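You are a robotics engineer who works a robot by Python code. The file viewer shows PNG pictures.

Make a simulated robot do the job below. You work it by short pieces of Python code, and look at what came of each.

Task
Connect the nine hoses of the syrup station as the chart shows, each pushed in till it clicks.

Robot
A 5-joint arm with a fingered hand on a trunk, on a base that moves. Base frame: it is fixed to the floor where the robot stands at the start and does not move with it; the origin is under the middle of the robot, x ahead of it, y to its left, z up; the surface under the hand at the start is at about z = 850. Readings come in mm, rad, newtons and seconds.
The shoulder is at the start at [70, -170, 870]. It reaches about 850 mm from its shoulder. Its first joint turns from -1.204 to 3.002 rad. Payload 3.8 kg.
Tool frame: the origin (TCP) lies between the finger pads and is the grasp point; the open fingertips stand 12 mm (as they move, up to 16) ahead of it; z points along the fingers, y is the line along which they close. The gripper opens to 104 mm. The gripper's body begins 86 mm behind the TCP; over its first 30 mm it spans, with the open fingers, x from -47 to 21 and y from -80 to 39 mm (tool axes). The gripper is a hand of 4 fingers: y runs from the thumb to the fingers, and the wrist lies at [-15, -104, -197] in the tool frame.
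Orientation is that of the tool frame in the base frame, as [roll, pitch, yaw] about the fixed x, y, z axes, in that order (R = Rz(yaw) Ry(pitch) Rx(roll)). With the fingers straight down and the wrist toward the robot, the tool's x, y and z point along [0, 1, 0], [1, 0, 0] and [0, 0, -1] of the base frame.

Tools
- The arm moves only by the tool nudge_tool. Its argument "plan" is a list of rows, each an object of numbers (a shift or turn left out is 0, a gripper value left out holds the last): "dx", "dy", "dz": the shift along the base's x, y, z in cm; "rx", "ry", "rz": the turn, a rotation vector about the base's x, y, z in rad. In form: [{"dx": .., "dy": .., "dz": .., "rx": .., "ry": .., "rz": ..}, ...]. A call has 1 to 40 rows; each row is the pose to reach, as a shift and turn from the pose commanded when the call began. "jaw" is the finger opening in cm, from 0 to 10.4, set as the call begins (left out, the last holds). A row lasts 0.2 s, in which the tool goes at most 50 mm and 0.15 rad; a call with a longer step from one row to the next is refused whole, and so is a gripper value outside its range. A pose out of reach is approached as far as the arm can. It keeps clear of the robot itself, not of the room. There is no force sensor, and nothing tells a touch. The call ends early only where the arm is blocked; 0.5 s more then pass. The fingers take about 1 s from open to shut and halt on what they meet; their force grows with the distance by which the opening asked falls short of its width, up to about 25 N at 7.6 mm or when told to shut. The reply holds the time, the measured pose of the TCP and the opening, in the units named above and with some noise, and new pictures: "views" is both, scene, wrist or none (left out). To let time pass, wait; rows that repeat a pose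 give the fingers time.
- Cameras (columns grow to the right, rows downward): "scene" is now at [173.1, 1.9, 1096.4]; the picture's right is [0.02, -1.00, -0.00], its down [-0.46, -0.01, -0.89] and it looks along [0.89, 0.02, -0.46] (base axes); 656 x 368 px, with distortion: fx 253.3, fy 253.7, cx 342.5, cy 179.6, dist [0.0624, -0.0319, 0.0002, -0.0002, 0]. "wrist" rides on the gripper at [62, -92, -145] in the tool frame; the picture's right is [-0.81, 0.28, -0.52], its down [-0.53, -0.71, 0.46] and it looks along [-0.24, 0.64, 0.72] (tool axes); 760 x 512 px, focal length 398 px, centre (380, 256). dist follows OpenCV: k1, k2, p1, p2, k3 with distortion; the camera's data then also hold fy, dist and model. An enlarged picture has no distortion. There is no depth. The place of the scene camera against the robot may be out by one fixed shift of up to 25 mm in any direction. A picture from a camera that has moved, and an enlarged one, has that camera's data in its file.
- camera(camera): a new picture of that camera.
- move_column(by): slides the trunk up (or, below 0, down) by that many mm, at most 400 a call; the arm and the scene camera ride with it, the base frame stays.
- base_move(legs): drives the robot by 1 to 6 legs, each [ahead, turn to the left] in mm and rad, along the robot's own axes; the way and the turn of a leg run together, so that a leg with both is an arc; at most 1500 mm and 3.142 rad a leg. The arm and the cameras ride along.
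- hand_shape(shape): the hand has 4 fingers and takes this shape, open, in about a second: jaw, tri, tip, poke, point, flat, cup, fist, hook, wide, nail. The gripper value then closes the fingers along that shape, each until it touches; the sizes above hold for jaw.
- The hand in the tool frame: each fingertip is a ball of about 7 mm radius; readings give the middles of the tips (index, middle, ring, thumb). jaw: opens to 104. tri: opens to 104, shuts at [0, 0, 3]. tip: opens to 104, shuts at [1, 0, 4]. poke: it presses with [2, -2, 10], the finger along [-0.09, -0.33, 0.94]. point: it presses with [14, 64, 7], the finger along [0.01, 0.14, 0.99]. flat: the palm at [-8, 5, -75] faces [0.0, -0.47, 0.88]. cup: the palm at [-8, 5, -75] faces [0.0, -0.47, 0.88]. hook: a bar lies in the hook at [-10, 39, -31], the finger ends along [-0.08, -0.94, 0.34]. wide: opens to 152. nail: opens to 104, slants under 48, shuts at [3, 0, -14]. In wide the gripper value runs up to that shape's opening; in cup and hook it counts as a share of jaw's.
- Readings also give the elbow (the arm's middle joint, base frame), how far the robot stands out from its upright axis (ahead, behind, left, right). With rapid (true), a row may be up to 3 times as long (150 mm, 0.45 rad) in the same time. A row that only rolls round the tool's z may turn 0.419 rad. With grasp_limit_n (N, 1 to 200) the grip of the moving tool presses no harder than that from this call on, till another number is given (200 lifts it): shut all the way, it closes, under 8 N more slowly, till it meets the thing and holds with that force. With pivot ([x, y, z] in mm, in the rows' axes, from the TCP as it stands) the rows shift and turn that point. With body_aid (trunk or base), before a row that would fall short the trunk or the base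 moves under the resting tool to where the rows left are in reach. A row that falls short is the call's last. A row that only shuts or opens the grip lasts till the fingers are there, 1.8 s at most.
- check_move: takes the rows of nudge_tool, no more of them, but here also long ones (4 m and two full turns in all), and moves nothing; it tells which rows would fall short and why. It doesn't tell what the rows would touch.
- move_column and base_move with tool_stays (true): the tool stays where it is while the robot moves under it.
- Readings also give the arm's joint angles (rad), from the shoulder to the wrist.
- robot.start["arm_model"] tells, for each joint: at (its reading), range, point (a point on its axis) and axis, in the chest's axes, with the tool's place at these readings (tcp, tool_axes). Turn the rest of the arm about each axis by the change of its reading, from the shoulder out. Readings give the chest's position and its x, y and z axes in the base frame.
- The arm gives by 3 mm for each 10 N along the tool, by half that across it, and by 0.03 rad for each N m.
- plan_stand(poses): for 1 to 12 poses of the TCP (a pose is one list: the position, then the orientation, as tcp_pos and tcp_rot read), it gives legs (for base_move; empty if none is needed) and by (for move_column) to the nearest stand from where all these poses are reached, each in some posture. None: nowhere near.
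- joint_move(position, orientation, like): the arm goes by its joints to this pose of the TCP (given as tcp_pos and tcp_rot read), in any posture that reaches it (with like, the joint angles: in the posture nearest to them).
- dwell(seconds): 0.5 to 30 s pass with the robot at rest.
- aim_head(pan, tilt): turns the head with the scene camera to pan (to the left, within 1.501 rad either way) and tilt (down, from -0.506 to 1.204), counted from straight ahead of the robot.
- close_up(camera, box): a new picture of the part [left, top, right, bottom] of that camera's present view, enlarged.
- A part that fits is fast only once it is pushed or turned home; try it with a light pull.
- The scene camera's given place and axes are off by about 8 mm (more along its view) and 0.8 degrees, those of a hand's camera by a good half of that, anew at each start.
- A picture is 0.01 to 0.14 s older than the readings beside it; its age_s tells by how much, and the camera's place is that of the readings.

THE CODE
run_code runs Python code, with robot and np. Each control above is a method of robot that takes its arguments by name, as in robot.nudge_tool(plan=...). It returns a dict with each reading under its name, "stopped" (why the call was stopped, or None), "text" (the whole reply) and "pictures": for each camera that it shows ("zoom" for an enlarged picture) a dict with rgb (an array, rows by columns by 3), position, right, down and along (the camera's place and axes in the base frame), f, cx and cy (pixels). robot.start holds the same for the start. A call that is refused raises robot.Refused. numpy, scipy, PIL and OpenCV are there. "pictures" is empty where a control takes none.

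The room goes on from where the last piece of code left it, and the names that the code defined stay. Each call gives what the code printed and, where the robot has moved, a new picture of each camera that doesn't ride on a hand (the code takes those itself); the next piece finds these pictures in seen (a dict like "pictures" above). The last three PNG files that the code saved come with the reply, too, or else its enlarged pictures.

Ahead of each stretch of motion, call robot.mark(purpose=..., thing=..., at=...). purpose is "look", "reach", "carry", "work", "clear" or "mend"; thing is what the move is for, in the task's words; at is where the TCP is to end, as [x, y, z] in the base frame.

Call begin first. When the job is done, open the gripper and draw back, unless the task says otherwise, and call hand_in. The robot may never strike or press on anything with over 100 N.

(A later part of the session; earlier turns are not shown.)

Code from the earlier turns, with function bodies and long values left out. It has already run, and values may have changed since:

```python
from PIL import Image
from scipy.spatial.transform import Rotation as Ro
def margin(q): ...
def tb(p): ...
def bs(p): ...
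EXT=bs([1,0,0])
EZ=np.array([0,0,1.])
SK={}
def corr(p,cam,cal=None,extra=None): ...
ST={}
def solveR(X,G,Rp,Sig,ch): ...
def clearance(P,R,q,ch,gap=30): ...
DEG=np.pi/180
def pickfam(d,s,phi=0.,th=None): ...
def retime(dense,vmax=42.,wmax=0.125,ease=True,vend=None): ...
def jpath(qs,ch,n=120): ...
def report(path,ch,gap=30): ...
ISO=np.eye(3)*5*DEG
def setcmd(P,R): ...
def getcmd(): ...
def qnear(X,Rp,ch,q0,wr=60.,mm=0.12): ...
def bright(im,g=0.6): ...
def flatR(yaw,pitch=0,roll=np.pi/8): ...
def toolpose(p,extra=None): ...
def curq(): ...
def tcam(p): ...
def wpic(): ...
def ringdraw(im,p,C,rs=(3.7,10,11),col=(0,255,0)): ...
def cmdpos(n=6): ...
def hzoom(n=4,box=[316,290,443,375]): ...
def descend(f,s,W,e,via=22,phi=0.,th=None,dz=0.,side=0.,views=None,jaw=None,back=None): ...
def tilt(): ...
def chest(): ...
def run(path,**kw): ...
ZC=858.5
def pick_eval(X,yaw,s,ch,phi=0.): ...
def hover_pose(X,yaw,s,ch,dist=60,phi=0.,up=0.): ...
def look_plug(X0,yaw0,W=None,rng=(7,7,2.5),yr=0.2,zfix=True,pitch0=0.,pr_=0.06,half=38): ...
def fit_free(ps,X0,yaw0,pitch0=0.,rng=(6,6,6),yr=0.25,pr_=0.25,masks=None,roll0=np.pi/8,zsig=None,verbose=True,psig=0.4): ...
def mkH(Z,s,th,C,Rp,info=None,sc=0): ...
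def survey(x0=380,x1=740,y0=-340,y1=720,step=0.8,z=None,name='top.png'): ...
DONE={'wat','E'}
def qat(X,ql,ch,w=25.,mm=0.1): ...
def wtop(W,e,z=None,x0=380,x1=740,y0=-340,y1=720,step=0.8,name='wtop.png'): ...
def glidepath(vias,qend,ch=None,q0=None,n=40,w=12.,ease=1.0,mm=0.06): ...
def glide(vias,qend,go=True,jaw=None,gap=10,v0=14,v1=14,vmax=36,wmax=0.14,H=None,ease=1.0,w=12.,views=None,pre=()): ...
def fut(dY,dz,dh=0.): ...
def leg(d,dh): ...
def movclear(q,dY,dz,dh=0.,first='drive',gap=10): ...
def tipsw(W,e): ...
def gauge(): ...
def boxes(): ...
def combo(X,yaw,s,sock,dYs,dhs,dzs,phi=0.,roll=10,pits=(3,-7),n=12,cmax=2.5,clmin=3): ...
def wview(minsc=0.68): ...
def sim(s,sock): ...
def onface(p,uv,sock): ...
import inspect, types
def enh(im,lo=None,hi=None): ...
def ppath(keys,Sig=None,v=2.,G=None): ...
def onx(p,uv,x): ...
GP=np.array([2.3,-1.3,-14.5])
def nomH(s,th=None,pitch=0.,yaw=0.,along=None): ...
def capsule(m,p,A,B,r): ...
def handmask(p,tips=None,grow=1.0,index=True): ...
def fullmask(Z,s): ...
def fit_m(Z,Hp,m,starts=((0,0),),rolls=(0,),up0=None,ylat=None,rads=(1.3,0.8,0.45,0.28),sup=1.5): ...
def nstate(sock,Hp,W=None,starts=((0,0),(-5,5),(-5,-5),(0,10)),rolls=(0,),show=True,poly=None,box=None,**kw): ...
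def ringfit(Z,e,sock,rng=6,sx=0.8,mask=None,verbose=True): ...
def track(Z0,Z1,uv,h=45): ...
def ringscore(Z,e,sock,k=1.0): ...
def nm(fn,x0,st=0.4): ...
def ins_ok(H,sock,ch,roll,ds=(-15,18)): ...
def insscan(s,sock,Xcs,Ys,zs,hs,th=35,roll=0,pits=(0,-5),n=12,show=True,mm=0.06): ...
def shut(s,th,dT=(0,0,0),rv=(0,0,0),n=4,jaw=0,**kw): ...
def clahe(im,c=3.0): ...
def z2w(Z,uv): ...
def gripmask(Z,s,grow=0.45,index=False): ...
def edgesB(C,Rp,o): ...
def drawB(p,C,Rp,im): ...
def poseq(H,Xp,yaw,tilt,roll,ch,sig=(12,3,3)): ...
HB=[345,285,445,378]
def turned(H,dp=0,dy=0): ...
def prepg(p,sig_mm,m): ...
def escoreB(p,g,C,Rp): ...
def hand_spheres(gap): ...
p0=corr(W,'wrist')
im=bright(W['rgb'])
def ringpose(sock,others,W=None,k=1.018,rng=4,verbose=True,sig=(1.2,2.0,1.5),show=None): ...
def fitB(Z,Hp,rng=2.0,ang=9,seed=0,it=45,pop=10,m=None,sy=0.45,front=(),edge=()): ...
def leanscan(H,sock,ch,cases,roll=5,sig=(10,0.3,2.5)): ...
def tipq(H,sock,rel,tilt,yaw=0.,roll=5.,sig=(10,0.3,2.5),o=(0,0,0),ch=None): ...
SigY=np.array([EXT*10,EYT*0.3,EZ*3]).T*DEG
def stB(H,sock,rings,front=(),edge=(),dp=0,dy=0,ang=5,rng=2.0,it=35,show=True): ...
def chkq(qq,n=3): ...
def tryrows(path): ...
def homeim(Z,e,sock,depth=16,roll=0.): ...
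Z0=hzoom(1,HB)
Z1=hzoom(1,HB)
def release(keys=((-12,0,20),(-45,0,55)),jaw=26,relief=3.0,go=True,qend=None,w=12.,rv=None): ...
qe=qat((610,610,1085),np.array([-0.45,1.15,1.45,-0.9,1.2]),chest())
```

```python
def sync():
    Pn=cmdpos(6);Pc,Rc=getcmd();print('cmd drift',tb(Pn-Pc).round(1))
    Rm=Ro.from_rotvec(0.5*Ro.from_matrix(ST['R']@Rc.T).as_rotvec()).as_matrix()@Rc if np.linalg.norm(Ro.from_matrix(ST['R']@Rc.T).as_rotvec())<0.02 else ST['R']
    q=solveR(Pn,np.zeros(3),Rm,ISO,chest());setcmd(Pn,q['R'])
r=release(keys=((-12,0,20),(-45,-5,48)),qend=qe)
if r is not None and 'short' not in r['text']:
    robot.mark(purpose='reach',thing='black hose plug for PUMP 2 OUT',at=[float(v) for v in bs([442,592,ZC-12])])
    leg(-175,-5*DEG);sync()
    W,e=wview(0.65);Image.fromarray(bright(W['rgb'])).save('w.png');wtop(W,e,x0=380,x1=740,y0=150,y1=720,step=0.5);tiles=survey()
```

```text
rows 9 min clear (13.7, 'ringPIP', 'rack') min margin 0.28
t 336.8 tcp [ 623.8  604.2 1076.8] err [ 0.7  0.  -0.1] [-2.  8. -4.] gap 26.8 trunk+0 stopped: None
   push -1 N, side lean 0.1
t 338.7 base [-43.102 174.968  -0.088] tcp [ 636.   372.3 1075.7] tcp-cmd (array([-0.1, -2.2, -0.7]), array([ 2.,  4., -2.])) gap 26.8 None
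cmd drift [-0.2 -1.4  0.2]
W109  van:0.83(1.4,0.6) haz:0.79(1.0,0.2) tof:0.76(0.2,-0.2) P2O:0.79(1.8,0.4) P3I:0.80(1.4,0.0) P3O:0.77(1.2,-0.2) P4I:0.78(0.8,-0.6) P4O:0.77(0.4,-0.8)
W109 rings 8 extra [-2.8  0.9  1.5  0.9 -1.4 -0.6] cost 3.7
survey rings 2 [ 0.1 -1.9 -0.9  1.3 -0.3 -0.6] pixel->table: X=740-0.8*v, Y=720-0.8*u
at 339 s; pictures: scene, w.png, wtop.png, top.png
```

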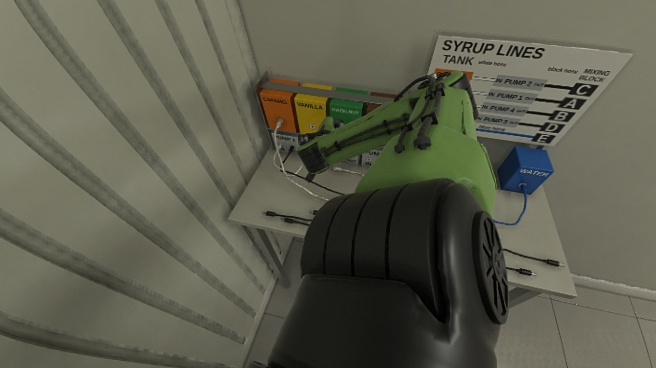

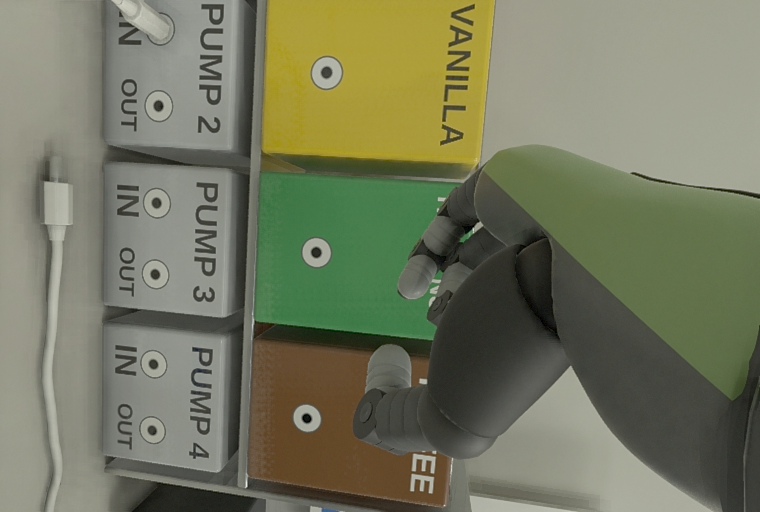

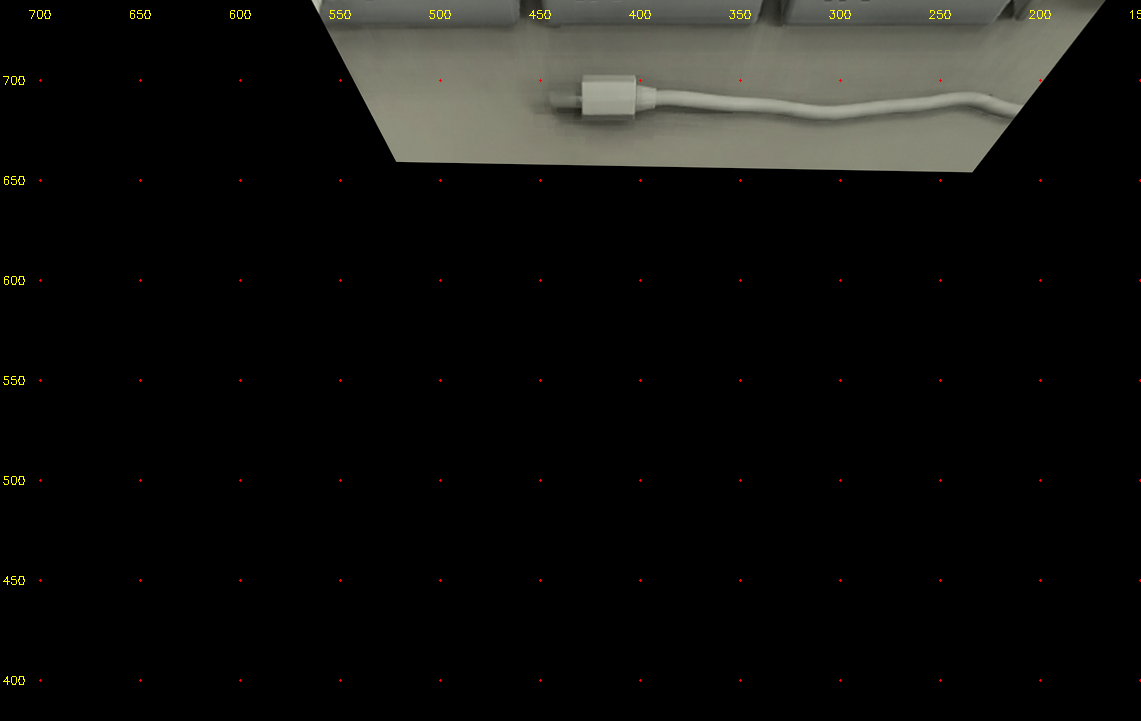

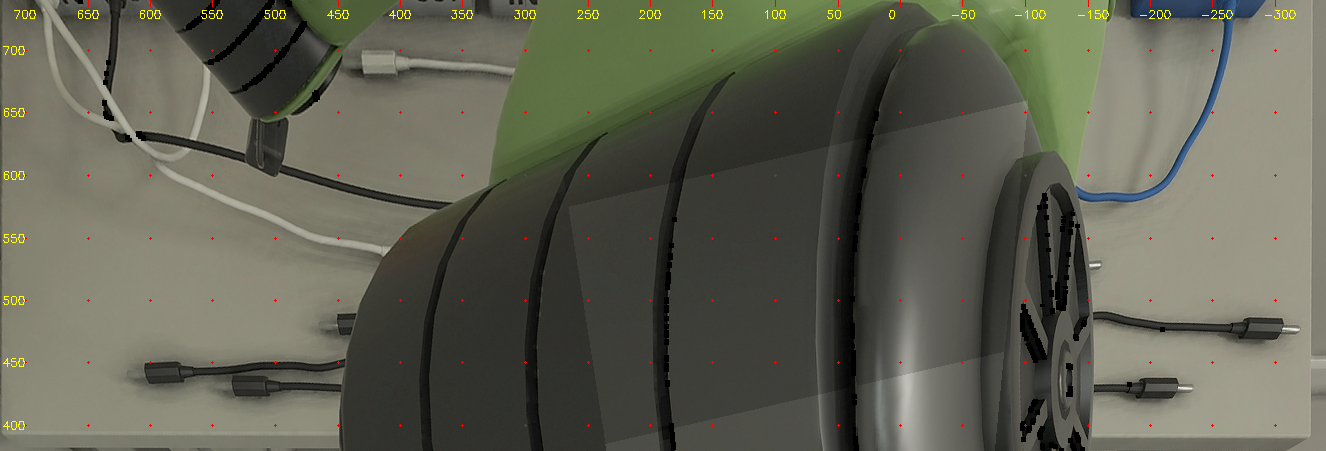

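```python
D0=set(DONE);DONE|={'van','haz','tof','P3I','P4I','P3O'}
for sock,Ys in (('P2O',np.arange(0,251,25)),('P4O',np.arange(-250,1,25))):
    print(sock);o=insscan(1,sock,[-40,-10,20],Ys,np.arange(1180,1341,40),[-10,0],th=27,roll=32,pits=(2,-3),n=8)
DONE.clear();DONE|=D0
for yw in (-90,-100,-110):print(yw,[ (dz,(lambda a:None if a is None else (a['th'],a['dev']))(pick_eval([533,395],yw*DEG,-1,fut(0,dz)))) for dz in (-20,0,20)])
```

```text
P2O
0.0 h -10 X -40 Y 75 z 1180 [(32, 0.6, 0.31, (3.7, 'idxPIP', 'plugP3I')), (32, 0.45, 0.31, (-1.5, 'cam', 'rack'))]
0.0 h -10 X -10 Y 50 z 1180 [(33, 0.72, 0.25, (3.6, 'idxPIP', 'plugP3I')), (32, 0.58, 0.25, (-1.5, 'cam', 'rack'))]
0.0 h -10 X -10 Y 50 z 1220 [(34, 0.62, 0.22, (3.6, 'idxPIP', 'plugP3I')), (32, 0.46, 0.32, (-1.5, 'cam', 'rack'))]
0.0 h -10 X -10 Y 75 z 1260 [(30, 0.59, 0.21, (3.9, 'idxPIP', 'plugP3I')), (29, 0.43, 0.31, (-1.5, 'cam', 'rack'))]
0.0 h 0 X 20 Y 0 z 1180 [(30, 0.62, 0.21, (3.9, 'idxPIP', 'plugP3I')), (29, 0.49, 0.24, (-1.5, 'cam', 'rack'))]
0.0 h -10 X 20 Y 50 z 1220 [(31, 0.81, 0.18, (3.8, 'idxPIP', 'plugP3I')), (29, 0.69, 0.23, (-1.5, 'cam', 'rack'))]
0.1 h 0 X 20 Y 0 z 1220 [(30, 0.5, 0.18, (3.9, 'idxPIP', 'plugP3I')), (30, 0.35, 0.27, (-1.5, 'cam', 'rack'))]
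0.1 h -10 X -10 Y 75 z 1220 [(29, 0.71, 0.24, (4.0, 'idxPIP', 'plugP3I')), (28, 0.58, 0.27, (-1.5, 'cam', 'rack'))]
P4O
0.0 h -10 X -10 Y -175 z 1260 [(32, 0.55, 0.2, (9.1, 'heel', 'boottof')), (31, 0.37, 0.31, (-1.5, 'cam', 'rack'))]
0.0 h 0 X 20 Y -250 z 1180 [(32, 0.58, 0.2, (8.5, 'heel', 'boottof')), (31, 0.44, 0.28, (-1.5, 'cam', 'rack'))]
0.0 h -10 X -10 Y -175 z 1180 [(31, 0.77, 0.21, (7.2, 'heel', 'boottof')), (29, 0.64, 0.2, (-1.5, 'cam', 'rack'))]
0.0 h -10 X -10 Y -175 z 1220 [(31, 0.67, 0.23, (7.5, 'heel', 'boottof')), (29, 0.53, 0.31, (-1.5, 'cam', 'rack'))]
0.0 h -10 X -40 Y -150 z 1180 [(30, 0.66, 0.26, (5.9, 'heel', 'boottof')), (29, 0.52, 0.26, (-1.5, 'cam', 'rack'))]
0.0 h -10 X -40 Y -150 z 1220 [(30, 0.55, 0.3, (6.6, 'heel', 'boottof')), (30, 0.38, 0.35, (-1.5, 'cam', 'rack'))]
0.1 h -10 X 20 Y -200 z 1180 [(33, 0.86, 0.19, (9.8, 'heel', 'boottof')), (30, 0.74, 0.17, (-1.5, 'cam', 'rack'))]
0.1 h -10 X 20 Y -200 z 1220 [(33, 0.77, 0.17, (10.0, 'cuff', 'boottof')), (30, 0.65, 0.27, (-1.5, 'cam', 'rack'))]
-90 [(-20, (np.float64(24.7), array([ 8.3, -1.7, -0.6]))), (0, (np.float64(22.4), array([10.6, -2.4, -1. ]))), (20, (np.float64(20.1), array([12.9, -3.2, -1.3])))]
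-100 [(-20, (np.float64(26.2), array([ 6.8, -1.4, -0.6]))), (0, (np.float64(23.9), array([ 9.1, -2.1, -0.9]))), (20, (np.float64(21.5), array([11.5, -2.8, -1.3])))]
-110 [(-20, (np.float64(28.1), array([ 4.9, -1. , -0.4]))), (0, (np.float64(25.6), array([ 7.4, -1.6, -0.7]))), (20, (np.float64(23.0), array([10. , -2.3, -1.1])))]
at 339 s; pictures: none, as the robot has not moved
```

```python
Hn_=nomH(-1,20*DEG)
for dh in (0,5):
  for dY in (30,50,70):
    for dz in (-20,0,20):
        ch=fut(dY,dz,dh*DEG);a=pick_eval([533,395],-100*DEG,-1,ch)
        print(dh,dY,dz,None if a is None else (float(a['th']),a['dev'].tolist()),leanscan(Hn_,'van',ch,((4,0),(4,8),(18,19))))
```

```text
0 30 -20 (30.1, [2.9, -0.6, -0.3]) r 25 y-1.9 q3 0.85 m 0.79 cl  4 | r 15 y-0.5 q3 1.02 m 0.68 cl 10 | r  9 y-0.1 q3 1.09 m 0.69 cl  3
0 30 0 (27.5, [5.5, -1.2, -0.6]) r 30 y-3.8 q3 0.72 m 0.68 cl  4 | r 20 y-1.3 q3 0.89 m 0.81 cl 10 | r 12 y-0.4 q3 0.98 m 0.80 cl  4
0 30 20 (25.0, [8.0, -2.0, -1.0]) none | r 25 y-3.0 q3 0.75 m 0.71 cl 10 | r 16 y-1.1 q3 0.85 m 0.82 cl  4
0 50 -20 (32.5, [0.5, -0.1, -0.0]) r 17 y-0.9 q3 0.94 m 0.64 cl  4 | r  7 y-0.1 q3 1.10 m 0.51 cl 10 | r  2 y 0.0 q3 1.17 m 0.55 cl  3
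0 50 0 (29.9, [3.1, -0.7, -0.4]) r 24 y-2.0 q3 0.81 m 0.77 cl  4 | r 14 y-0.5 q3 0.99 m 0.67 cl 10 | r  6 y-0.0 q3 1.08 m 0.67 cl  3
0 50 20 (27.2, [5.8, -1.4, -0.8]) r 28 y-4.5 q3 0.67 m 0.63 cl  4 | r 19 y-1.3 q3 0.85 m 0.80 cl 10 | r 10 y-0.3 q3 0.96 m 0.78 cl  4
0 70 -20 (34.9, [-1.9, 0.4, 0.2]) r  8 y-0.2 q3 1.01 m 0.46 cl  4 | r -4 y 0.3 q3 1.17 m 0.26 cl  9 | r -4 y 0.0 q3 1.23 m 0.38 cl  2
0 70 0 (32.1, [0.9, -0.2, -0.1]) r 17 y-0.9 q3 0.90 m 0.64 cl  4 | r  7 y-0.1 q3 1.08 m 0.52 cl 10 | r  1 y 0.1 q3 1.15 m 0.55 cl  3
0 70 20 (29.3, [3.7, -0.9, -0.5]) r 23 y-2.5 q3 0.75 m 0.71 cl  4 | r 13 y-0.5 q3 0.95 m 0.66 cl 10 | r  4 y 0.0 q3 1.05 m 0.67 cl  3
5 30 -20 (38.3, [-5.3, 0.9, 0.4]) r 10 y-0.3 q3 0.89 m 0.51 cl  4 | r  0 y 0.1 q3 1.06 m 0.33 cl  9 | r -3 y 0.0 q3 1.13 m 0.39 cl  2
5 30 0 (35.3, [-2.3, 0.4, 0.2]) r 18 y-1.2 q3 0.76 m 0.69 cl  4 | r  8 y-0.1 q3 0.96 m 0.54 cl 10 | r  2 y 0.1 q3 1.04 m 0.56 cl  3
5 30 20 (32.3, [0.7, -0.1, -0.1]) r 24 y-3.4 q3 0.61 m 0.58 cl  4 | r 13 y-0.5 q3 0.83 m 0.70 cl 10 | r  5 y-0.0 q3 0.94 m 0.69 cl  3
5 50 -20 (40.9, [-7.9, 1.3, 0.6]) r  1 y 0.2 q3 0.95 m 0.32 cl  4 | none | none
5 50 0 (37.8, [-4.8, 0.9, 0.4]) r 11 y-0.4 q3 0.84 m 0.54 cl  4 | r  1 y 0.1 q3 1.03 m 0.38 cl  9 | r -3 y 0.1 q3 1.10 m 0.43 cl  2
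5 50 20 (34.7, [-1.7, 0.3, 0.2]) r 18 y-1.7 q3 0.69 m 0.66 cl  4 | r  7 y-0.1 q3 0.92 m 0.56 cl 10 | r  0 y 0.1 q3 1.01 m 0.57 cl  3
5 70 -20 (43.4, [-10.4, 1.7, 0.8]) none | none | none
5 70 0 (40.2, [-7.2, 1.3, 0.7]) r  4 y 0.1 q3 0.91 m 0.38 cl  4 | r -8 y 0.3 q3 1.08 m 0.18 cl  9 | r -9 y-0.0 q3 1.15 m 0.27 cl  1
5 70 20 (36.9, [-3.9, 0.8, 0.4]) r 12 y-0.6 q3 0.77 m 0.59 cl  4 | r  1 y 0.1 q3 0.99 m 0.43 cl  9 | r -4 y 0.1 q3 1.07 m 0.46 cl  2
at 339 s; pictures: none, as the robot has not moved
```

```python
THING='white hose plug from PUMP 1 IN to VANILLA'
X=np.array([530,388.]);yaw=-100*DEG
robot.mark(purpose='reach',thing=THING,at=[float(v) for v in bs([X[0],X[1],ZC+60])])
leg(62,0);sync()
hv,fin=hover_pose(X,yaw,-1,chest(),dist=0,up=60);print(hv['q'].round(2),hv['u'])
if margin(hv['q'])<0.08:hv=dict(q=qat((X[0],X[1]+6,ZC+60),fin['q'],chest()))
r=glide([],hv['q'],gap=26,v0=20,v1=16,vmax=40)
W,e=wview(0.65);Image.fromarray(bright(W['rgb'])).save('w.png')
wtop(W,e,x0=400,x1=700,y0=200,y1=600,step=0.4)
```

```text
t 340.4 base [-40.551 235.671  -0.089] tcp [ 641.   434.4 1077.5] tcp-cmd (array([-0. , -0.6,  0.8]), array([ 1.,  0., -0.])) gap 26.8 None
cmd drift [ 0.3 -0.   0. ]
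[-0.14  0.71  1.32 -1.81  1.27] [-2.417  1.21   0.362]
rows 8 min clear (63.9, 'thDist', 'table') min margin 0.19
t 342.6 tcp [529.9 383.4 909.2] err [-0.8  0.7  0.2] [-0.  3.  5.] gap 26.8 trunk+0 stopped: None
   push 0 N, side lean -0.2
W111  haz:0.82(3.2,-0.4) P3I:0.82(3.2,0.0) P3O:0.81(3.4,0.0) P4I:0.82(3.4,0.0)
W111 rings 4 extra [-0.4 -0.5 -1.6 -1.  -2.2  0.1] cost 3.2
at 343 s; pictures: scene, w.png, wtop.png
```

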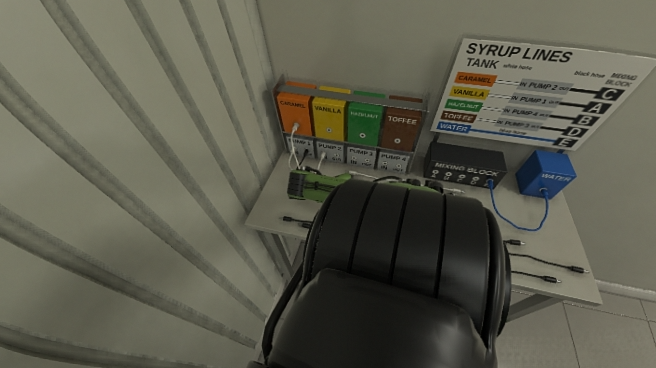

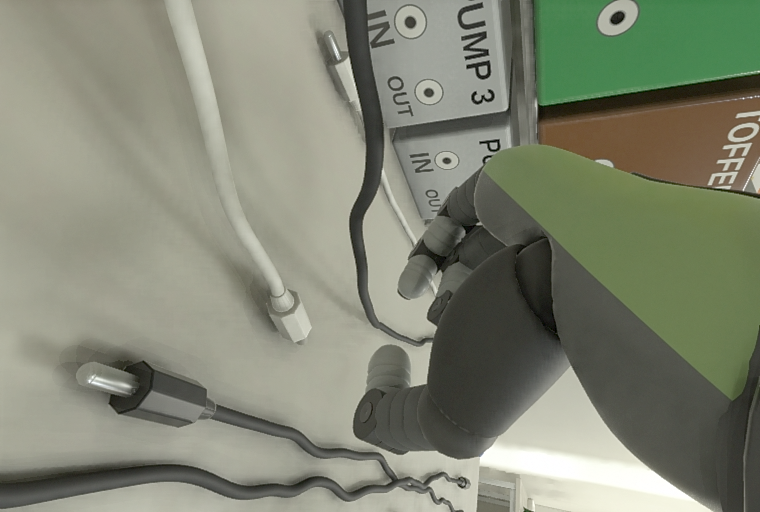

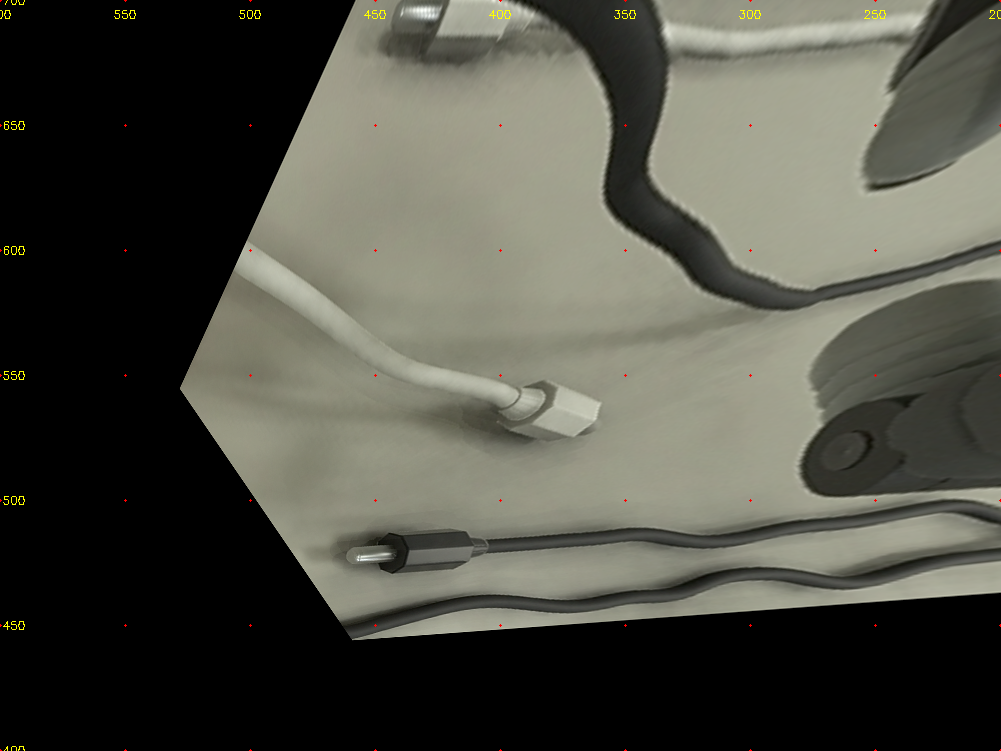

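```python
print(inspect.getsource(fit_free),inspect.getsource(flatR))
f=look_plug([531,386,ZC+3],-100*DEG,W=W,rng=(8,8,6),yr=0.25,zfix=False,pitch0=-0.15,pr_=0.2,half=28);Image.fromarray(np.hstack([f['im'],enh(f['Z']['rgb'])])).save('z.png')
print(tb(f['C']+29*f['R'][:,0]))
```

```text
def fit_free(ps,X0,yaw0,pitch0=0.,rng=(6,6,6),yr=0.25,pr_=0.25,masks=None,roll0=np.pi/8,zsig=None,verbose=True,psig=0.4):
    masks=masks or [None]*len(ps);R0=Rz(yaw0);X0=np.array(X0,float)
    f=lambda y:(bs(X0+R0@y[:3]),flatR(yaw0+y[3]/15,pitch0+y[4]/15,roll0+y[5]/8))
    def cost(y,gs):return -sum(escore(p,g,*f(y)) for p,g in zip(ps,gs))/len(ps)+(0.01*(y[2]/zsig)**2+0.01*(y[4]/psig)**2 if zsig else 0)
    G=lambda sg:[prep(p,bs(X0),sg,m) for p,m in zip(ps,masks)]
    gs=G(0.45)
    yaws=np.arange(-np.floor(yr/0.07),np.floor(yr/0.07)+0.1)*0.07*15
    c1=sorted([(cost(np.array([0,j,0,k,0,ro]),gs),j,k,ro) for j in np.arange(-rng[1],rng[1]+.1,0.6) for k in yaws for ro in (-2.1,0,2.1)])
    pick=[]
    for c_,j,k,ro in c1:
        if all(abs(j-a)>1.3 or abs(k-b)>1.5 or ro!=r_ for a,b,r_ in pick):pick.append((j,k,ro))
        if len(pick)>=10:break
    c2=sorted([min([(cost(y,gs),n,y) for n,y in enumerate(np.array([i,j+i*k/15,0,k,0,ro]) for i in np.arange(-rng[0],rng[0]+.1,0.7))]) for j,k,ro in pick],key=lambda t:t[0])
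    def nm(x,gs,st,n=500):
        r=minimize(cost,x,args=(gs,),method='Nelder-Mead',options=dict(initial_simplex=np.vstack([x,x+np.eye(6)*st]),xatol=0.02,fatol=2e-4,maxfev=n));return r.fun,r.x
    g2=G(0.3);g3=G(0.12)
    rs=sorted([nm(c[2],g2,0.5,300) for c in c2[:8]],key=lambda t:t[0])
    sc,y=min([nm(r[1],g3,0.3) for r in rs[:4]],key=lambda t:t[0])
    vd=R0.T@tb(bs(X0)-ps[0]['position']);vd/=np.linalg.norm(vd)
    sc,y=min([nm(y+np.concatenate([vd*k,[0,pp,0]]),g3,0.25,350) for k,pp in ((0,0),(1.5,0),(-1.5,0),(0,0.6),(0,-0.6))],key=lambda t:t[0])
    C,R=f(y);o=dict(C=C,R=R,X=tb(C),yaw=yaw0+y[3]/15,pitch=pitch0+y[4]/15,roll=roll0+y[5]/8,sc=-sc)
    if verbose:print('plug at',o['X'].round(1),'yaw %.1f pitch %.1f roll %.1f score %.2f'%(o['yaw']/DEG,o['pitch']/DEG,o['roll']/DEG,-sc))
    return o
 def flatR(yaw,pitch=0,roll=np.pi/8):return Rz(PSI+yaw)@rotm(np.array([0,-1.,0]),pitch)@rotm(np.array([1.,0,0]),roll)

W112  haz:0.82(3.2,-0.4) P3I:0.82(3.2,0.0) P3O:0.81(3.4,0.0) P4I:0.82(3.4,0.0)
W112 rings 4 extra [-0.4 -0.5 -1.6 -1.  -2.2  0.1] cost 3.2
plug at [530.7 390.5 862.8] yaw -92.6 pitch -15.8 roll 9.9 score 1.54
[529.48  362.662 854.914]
at 343 s; pictures: z.png
```

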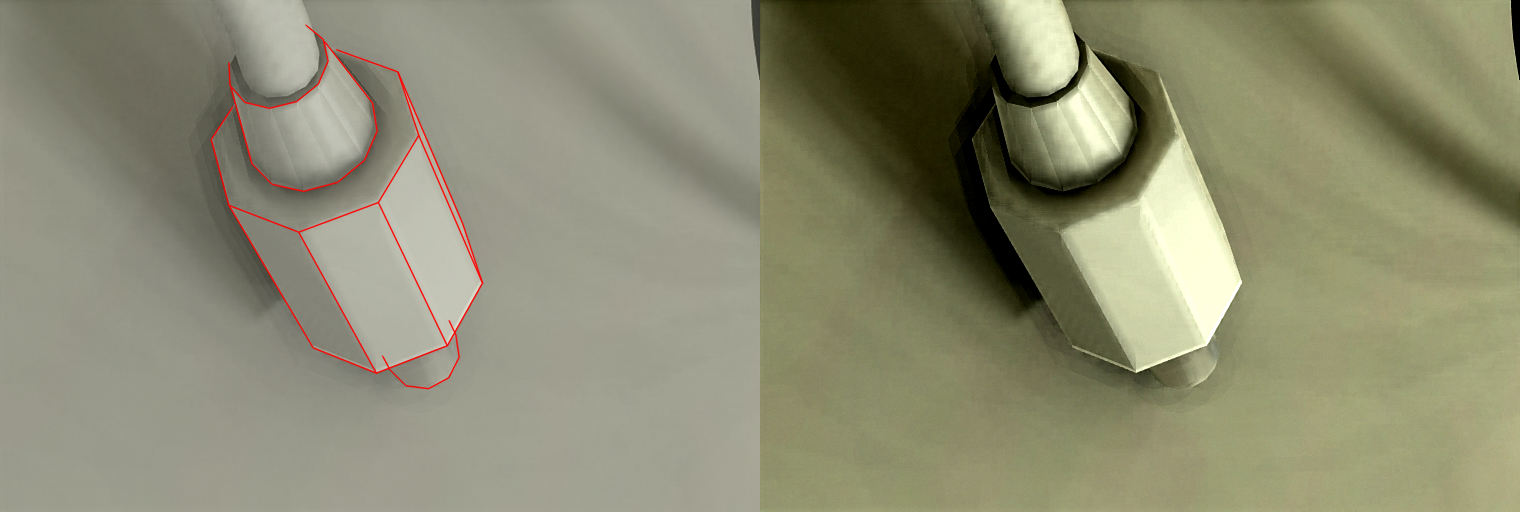

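```python
f['C']=bs([531.3,389.6,861.9]);d=f['R'][:,0]
for ph in (2,4,6):
    q=solveR(f['C']-6*d,GP,*pickfam(d,-1,ph*DEG,37*DEG),chest());print(ph,(q['u']*[3,1,1.5]).round(1),q['q'].round(2),clearance(q['P'],q['R'],q['q'],chest(),24))
robot.mark(purpose='reach',thing=THING,at=[float(v) for v in f['C']-12*EZ])
th,r=descend(f,-1,f['W'],f['e'],via=16,dz=0.0,phi=4*DEG,th=37*DEG,side=0.3,jaw=23)
W,e=wview(0.62);print(tipsw(W,e));gauge()
Z=hzoom(1,HB);Image.fromarray(np.hstack([bright(W['rgb']),drawB(corr(Z,'wrist',extra=e),f['C'],f['R'],enh(Z['rgb']))])).save('w.png')
```

```text
2 [-0.9  0.3  0.2] [-0.31  0.7   1.37 -1.42  1.51] (9.3, 'thDist', 'table')
4 [ 1.8 -0.8 -0.4] [-0.34  0.7   1.39 -1.39  1.57] (9.0, 'thDist', 'table')
6 [ 4.1 -2.  -1.1] [-0.36  0.71  1.41 -1.38  1.62] (8.8, 'thDist', 'table')
theta 35.2 dev [ 1.9 -0.8 -0.4] off [-1.2 -1.4  0.4] q [-0.33  0.7   1.38 -1.39  1.57]
rows 6 min clear (8.4, 'thDist', 'table') min margin 0.24
t 344.3 tcp [535.  390.  850.5] err [0.4 0.3 0.2] [-1.  0. -1.] gap 23.9 trunk+0 stopped: None
   push 1 N, side lean -0.1
W113  tof:0.79(1.0,0.6) P3I:0.82(1.0,0.6) P3O:0.80(1.0,0.6)
W113 rings 3 extra [ 0.6  0.4 -0.3 -0.3 -0.8 -0.4] cost 1.3
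[array([553.556, 394.272, 862.219]), array([514.84 , 396.336, 862.473])]
tips [[3.1, 18.3, -13.1], [1.7, -20.4, -15.0]] gap 23.9
at 344 s; pictures: scene, w.png
```

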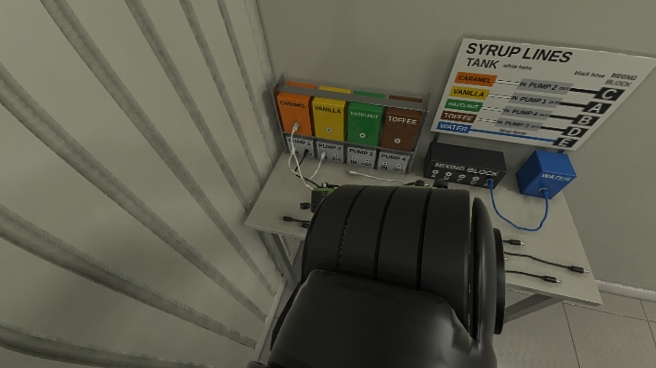

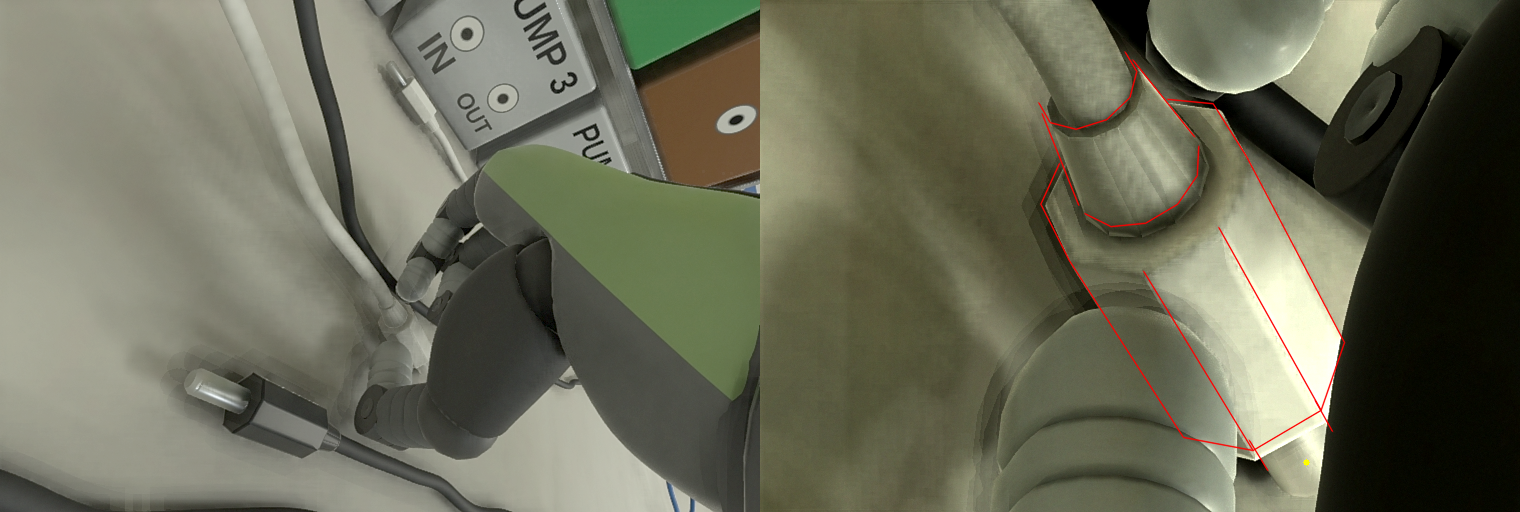

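```python
Z=shut(-1,th,dT=(-1.5,0,0))
H=fitB(Z,mkH(Z,-1,th,nomH(-1,th)['C'],nomH(-1,th)['R']),ang=7,rng=2.2);Image.fromarray(H['im']).save('w.png')
qe=tipq(H,'van',(-14,0,0),-3,roll=5,o=(-1,-2,0))
p_=glide([(540,410,890),(585,455,955),(650,500,1008)],qe['q'],go=False,H=H,v0=8,v1=8,vmax=26,wmax=0.11,ease=1.0)
```

```text
u [ 0.3 -0.  -0. ]
t 345.7 tcp [532.1 390.6 849.3] err [-0.9  0.9 -0.9] [-0. -0. -2.] gap 10.7 trunk+0 stopped: None
   push 2 N, side lean -0.2
tips [[4.5, 10.8, -13.7], [1.7, -11.6, -16.8]] gap 10.7
others [(4.3, [-26.4, -3.3, 5.5]), (4.2, [-26.7, -2.9, 5.4]), (4.1, [-26.4, -2.9, 5.7]), (2.7, [-25.0, -1.3, 8.2])]
in hand: along,side,up [ 5.73 -0.37  1.57] pitch,yaw,roll [ 2.5 -3.4 -1.9] merit 4.4 tip [-26.2  -3.4   5.2]
tips rel. plug (along, side, up): index [-7.6 12.  -3.8] thumb [ -6.  -10.3   0.4]
tip (-14, 0, 0) roll 0 tilt -3.0 yaw -0.1 theta 35 [-0.69  1.35  1.23 -0.04  0.82] m 0.46 (31.1, 'ringPIP', 'rack')
rows 19 min clear (25.9, 'thDist', 'table') min margin 0.34
   [533. 399. 868.] [-0.35  0.71  1.41 -1.38  1.56] [-0.08 -0.95 -0.32] [ 1.   -0.03  0.05]
   [541. 411. 892.] [-0.43  0.79  1.52 -1.32  1.46] [ 0.12 -0.95 -0.3 ] [0.98 0.17 0.06]
   [552. 424. 912.] [-0.51  0.87  1.59 -1.21  1.39] [ 0.32 -0.9  -0.29] [0.93 0.37 0.07]
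   [566. 438. 932.] [-0.58  0.97  1.63 -1.09  1.31] [ 0.5  -0.83 -0.26] [0.83 0.55 0.07]
   [581. 452. 950.] [-0.64  1.07  1.64 -0.96  1.25] [ 0.66 -0.72 -0.21] [0.7  0.71 0.07]
   [598. 466. 969.] [-0.7   1.18  1.63 -0.83  1.18] [ 0.8  -0.59 -0.14] [0.55 0.84 0.04]
   [618. 480. 987.] [-0.76  1.28  1.59 -0.71  1.1 ] [ 0.9  -0.43 -0.06] [ 0.38  0.93 -0.  ]
   [ 642.  495. 1003.] [-0.8   1.38  1.52 -0.54  1.01] [ 0.97 -0.26  0.  ] [ 0.2   0.98 -0.06]
   [ 662.  507. 1011.] [-0.81  1.43  1.38 -0.25  0.95] [ 1.   -0.08 -0.04] [ 0.02  1.   -0.08]
   [ 680.  515. 1015.] [-0.71  1.36  1.25 -0.06  0.84] [ 1.   -0.   -0.06] [-0.05  1.   -0.01]
at 346 s; pictures: scene, w.png
```

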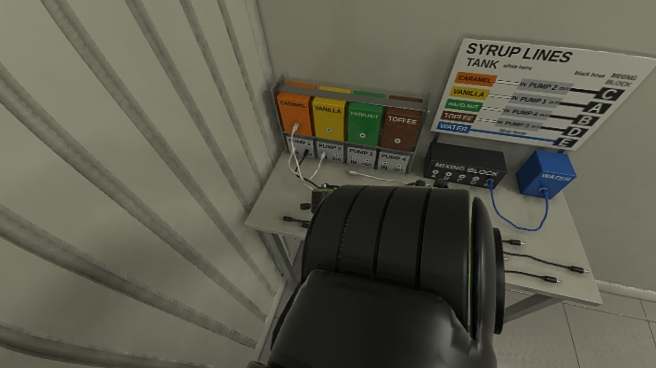

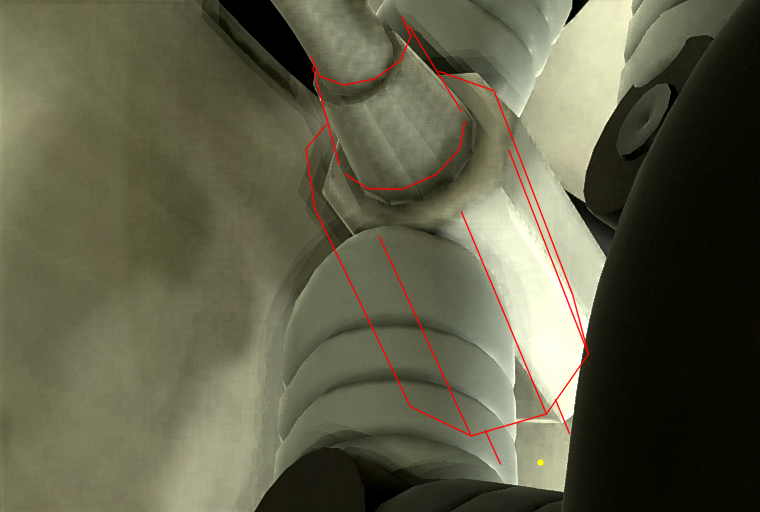

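```python
H=nomH(-1,th,pitch=-10,along=6.5);H=mkH(Z,-1,th,H['C'],H['R'])
qe=tipq(H,'van',(-13,0,0),5,roll=5,o=(-1,-2,0))
robot.mark(purpose='carry',thing=THING,at=[float(v) for v in qe['P']])
r=glide([(536,408,900),(578,450,965),(650,500,1010)],qe['q'],H=H,v0=8,v1=8,vmax=26,wmax=0.11,ease=1.0,views='wrist');gauge()
W=r['pictures']['wrist'];Z=hzoom(1,HB);p0=corr(W,'wrist');im=bright(W['rgb'])
for n in ('car','van','P1I','P1O','P2I','P2O'):ringdraw(im,p0,SK[n],rs=(11,))
Image.fromarray(np.hstack([im,enh(Z['rgb'])])).save('w.png')
```

```text
tip (-13, 0, 0) roll 4 tilt 5.0 yaw -0.0 theta 30 [-0.66  1.31  1.19  0.03  0.89] m 0.49 (26.7, 'ringPIP', 'rack')
rows 20 min clear (26.7, 'ringPIP', 'rack') min margin 0.31
NOT RUN: would fall short: row 17 (row 17: the arm can't take that pose from this posture; short by 2.0 mm and 0.07 rad; another posture of the arm reaches the last pose; with body_aid the robot looks for a place from which the rows are in reach)
fingertips at the last pose, as now bent (base frame): [[755.0, 419.0, 1012.0], [741.0, 402.0, 1053.0], [751.0, 397.0, 1068.0], [751.0, 394.0, 1013.0]]
tips [[4.5, 10.8, -13.7], [1.7, -11.6, -16.8]] gap 10.7
Traceback (most recent call last):
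  File "code317", line 5, in <module>
    W=r['pictures']['wrist'];Z=hzoom(1,HB);p0=corr(W,'wrist');im=bright(W['rgb'])
      ~^^^^^^^^^^^^
TypeError: 'NoneType' object is not subscriptable
at 346 s; pictures: scene
```

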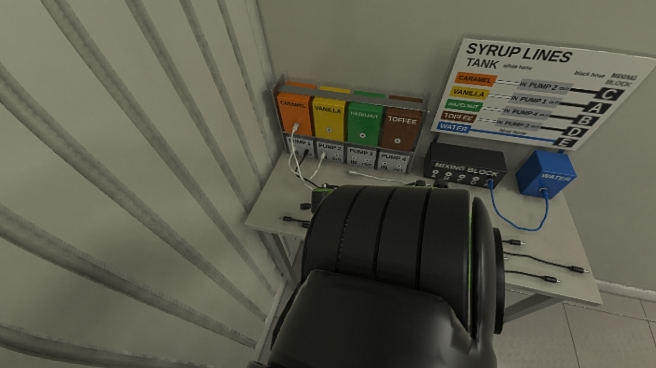

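```python
sync()
qv=qat((538,410,900),curq()*0.8+qe['q']*0.2,chest(),w=40)
dense=jpath([curq(),qv,qe['q']],chest(),n=60);P0,P1=dense[0]['P'],dense[-1]['P']
for d_ in dense:d_['v']=min(26,np.linalg.norm(d_['P']-P0)*0.6+8,np.linalg.norm(d_['P']-P1)*0.6+8)
path=retime(dense,wmax=0.11);report(path,chest(),10)
for s_ in path[::2]:print('  ',tb(s_['P']+s_['R']@GP).round(0),s_['q'].round(2),tb(s_['R']@H['e']).round(2))
print(tryrows(path))
```

```text
cmd drift [ 0.  -0.1  0. ]
rows 18 min clear (13.3, 'thDist', 'table') min margin 0.49
   [533. 398. 867.] [-0.36  0.72  1.42 -1.37  1.56] [-0.02 -0.99 -0.11]
   [533. 405. 887.] [-0.46  0.78  1.54 -1.3   1.47] [ 0.19 -0.98 -0.1 ]
   [550. 416. 904.] [-0.53  0.87  1.58 -1.17  1.38] [ 0.39 -0.92 -0.07]
   [571. 436. 921.] [-0.57  0.95  1.58 -1.02  1.28] [ 0.58 -0.81 -0.05]
   [588. 458. 936.] [-0.6   1.03  1.56 -0.84  1.19] [ 0.74 -0.67 -0.03]
   [604. 482. 951.] [-0.63  1.11  1.51 -0.64  1.1 ] [ 0.87 -0.5  -0.01]
   [625. 502. 969.] [-0.65  1.19  1.43 -0.41  1.02] [ 0.95 -0.3   0.02]
   [659. 515. 995.] [-0.66  1.27  1.29 -0.13  0.93] [ 0.99 -0.1   0.06]
   [ 680.  516. 1011.] [-0.66  1.31  1.2   0.01  0.89] [ 1.   -0.01  0.08]
every row is in reach
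at 346 s; pictures: scene
```

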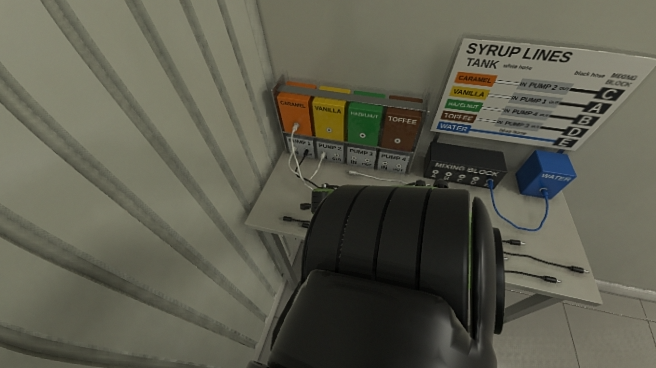

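```python
def jglide(qs,v0=8,v1=8,vmax=26,wmax=0.11,gap=10,H=None,go=True,**kw):
    dense=jpath([curq()]+list(qs),chest(),n=80);P0,P1=dense[0]['P'],dense[-1]['P']
    for d_ in dense:d_['v']=min(vmax,np.linalg.norm(d_['P']-P0)*0.6+v0,np.linalg.norm(d_['P']-P1)*0.6+v1)
    path=retime(dense,wmax=wmax);report(path,chest(),gap)
    if go:return run(path,**kw)
    for s_ in path[::2]:print('  ',tb(s_['P']+s_['R']@GP).round(0),s_['q'].round(2),tb(s_['R']@H['e']).round(2) if H else '')
    print(tryrows(path))
qv=qat((540,412,908),curq()*0.75+qe['q']*0.25,chest(),w=40)
r=jglide([qv,qe['q']],views='wrist');gauge()
def lookB(W=None,names=('car','van','haz','tof','P1I','P1O','P2I','P2O','P3I','P3O','P4I','P4O','A','B','C','D','E'),H=None):
    W=W or wpic();Z=hzoom(1,HB);p0=corr(W,'wrist');im=bright(W['rgb'])
    for n in names:
        if (SK[n]-p0['position'])@p0['along']>30:ringdraw(im,p0,SK[n],rs=(11,))
    Image.fromarray(np.hstack([im,enh(Z['rgb']) if H is None else drawB(tcam(Z),H['C'],H['R'],enh(Z['rgb']))])).save('w.png');return Z
Z=lookB(r['pictures']['wrist'])
```

```text
rows 19 min clear (13.0, 'thDist', 'table') min margin 0.49
t 350.5 tcp [ 692.1  518.1 1001.6] err [ 0.7 -0.5  0.1] [-3. -0. -2.] gap 7.2 trunk+0 stopped: None
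   push -0 N, side lean -0.1
tips [[3.6, 11.1, -12.9], [1.9, -13.2, -16.6]] gap 7.2
at 350 s; pictures: scene, w.png
```

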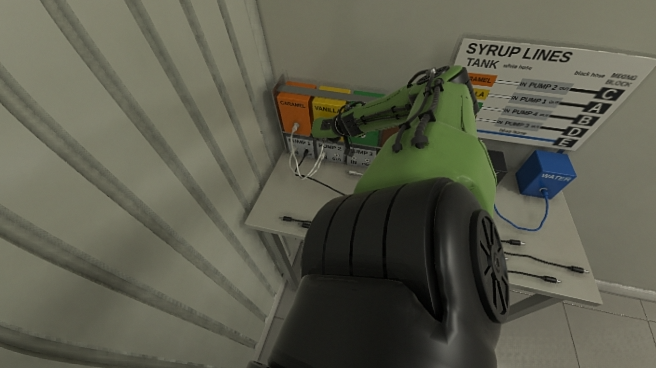

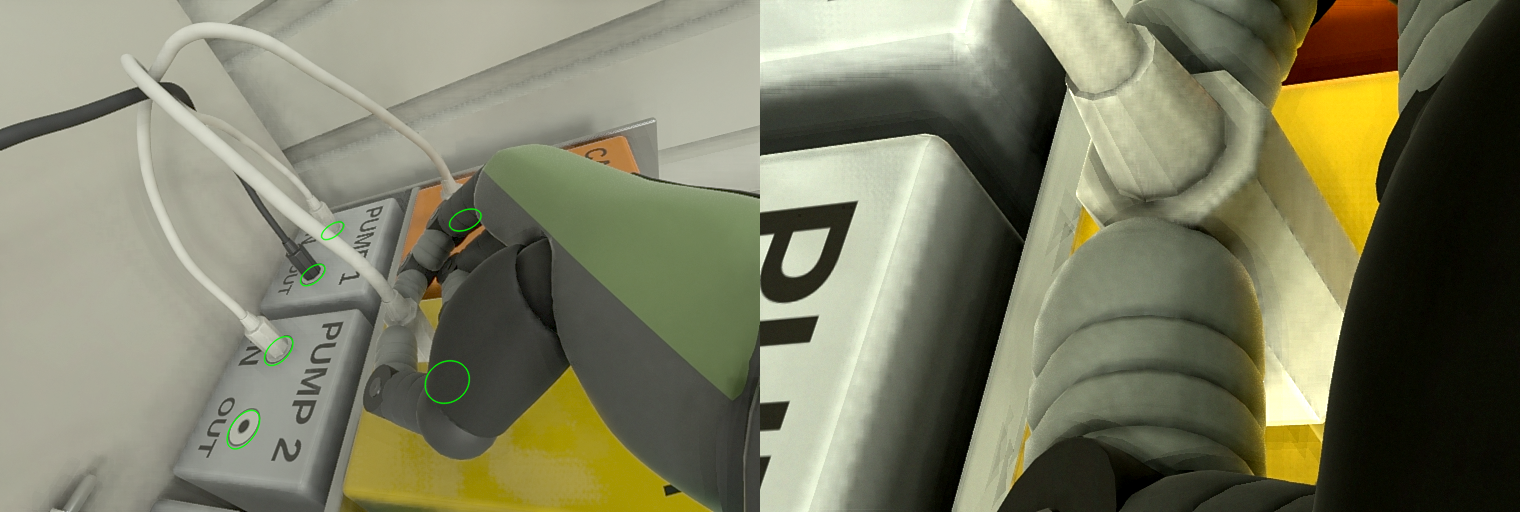

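```python
Z0=Z;Z=hzoom(1,HB);print(track(Z0,Z,(545,410),20),track(Z0,Z,(440,90),30))
RV=['P2O','P2I','P1O','P1I']
s=stB(H,'van',RV,dp=3,front=[(563,424)],edge=[(512,112),(600,258),(500,182),(588,313),(505,360),(558,418)],it=50,ang=8,rng=3.0)
```

```text
(array([0, 0]), 0.9990326166152954) (array([0, 0]), 0.997898280620575)
ring offset [ 0.8   1.41 -0.58] {'P2O': 0.35, 'P2I': 0.25, 'P1O': 0.24, 'P1I': 0.12}
others [(6.4, [-29.9, -1.7, 0.4]), (6.4, [-29.7, -1.9, 0.2]), (6.4, [-29.7, -1.9, 0.3]), (6.3, [-29.9, -1.8, 0.4])]
in hand: along,side,up [ 6.02 -0.05  3.67] pitch,yaw,roll [-5.4 -0.8 19.6] merit 6.4 tip [-29.9  -1.7   0.4]
tips rel. plug (along, side, up): index [-6.8 12.4 -5.1] thumb [ -6.9 -11.9  -1.1]
tip [-11.7  -0.4   0.1] yaw,tilt [-0.6  0.3] GP [-47.1   0.1  -3.2] tool-cmd [ 0.3 -2.  -0.3] theta 30
at 350 s; pictures: w.png
```

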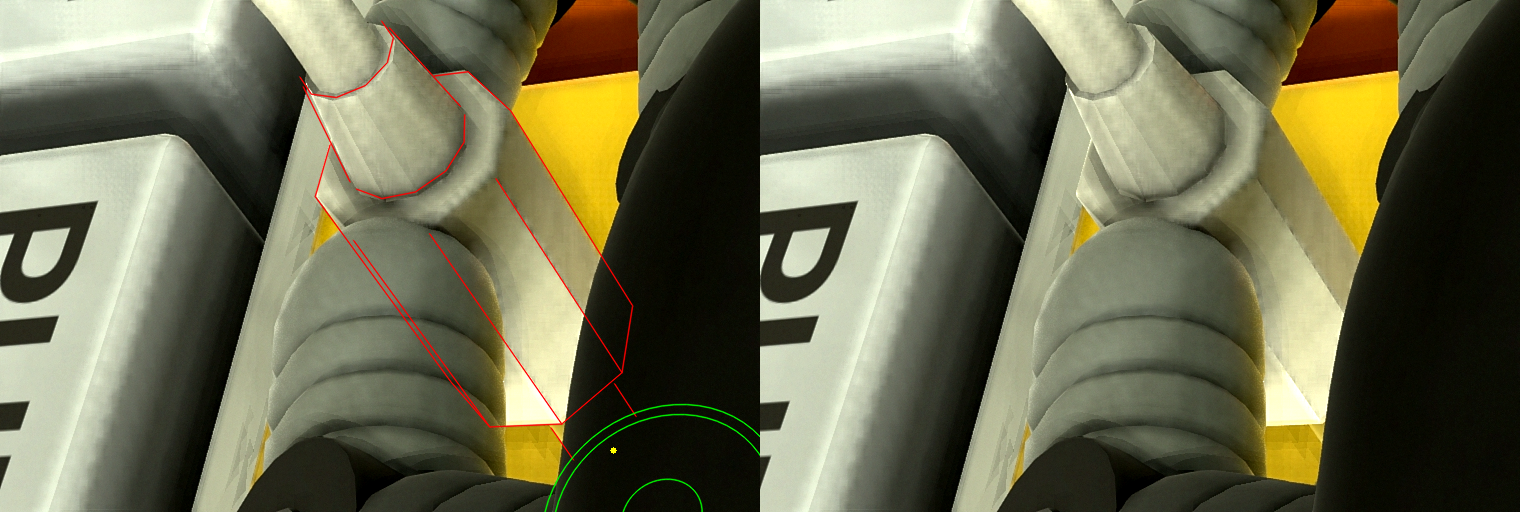

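```python
H=s['H']
robot.mark(purpose='work',thing='push the white hose plug into VANILLA',at=[float(v) for v in ST['P']+28*EXT])
path=ppath([((9,0.4,0),(0,0,0),4.5),((16,0.4,0),(0,0,0),2.4)],G=H['tip'],Sig=SigY)
r=run(path);gauge();print(tilt())
Z=hzoom(1,HB);W,e,scs=ringpose(None,RV);Pt,Rt=toolpose(W,e);print('tip',tb(Pt+Rt@H['tip']-SK['van']).round(1),'GP',tb(Pt+Rt@GP-SK['van']).round(1),'tool-cmd',tb(Pt-getcmd()[0]).round(1))
Image.fromarray(np.hstack([ringdraw(drawB(tcam(Z),H['C'],H['R'],enh(Z['rgb'])),corr(Z,'wrist',extra=e),SK['van'],rs=(3.7,10.18,11.2)),enh(Z['rgb'])])).save('w.png')
```

```text
rows 6 u [ 0.44 -0.01 -0.02] q [-0.56  1.24  1.07  0.14  0.82] (10.7, 'ringPIP', 'rack')
t 352.0 tcp [ 707.4  519.  1001.4] err [-0.1 -1.  -0.4] [-4. -1. -2.] gap 7.5 trunk+0 stopped: None
   push 1 N, side lean 0.0
tips [[3.6, 11.1, -12.9], [2.4, -13.4, -15.6]] gap 7.5
[-0.102  0.031]
ring offset [ 0.24  2.54 -0.2 ] {'P2O': 0.35, 'P2I': 0.25, 'P1O': 0.23, 'P1I': 0.08}
tip [ 2.9 -0.2  0.5] GP [-32.4   0.5  -2.7] tool-cmd [-1.1 -2.3  0.2]
at 352 s; pictures: scene, w.png
```

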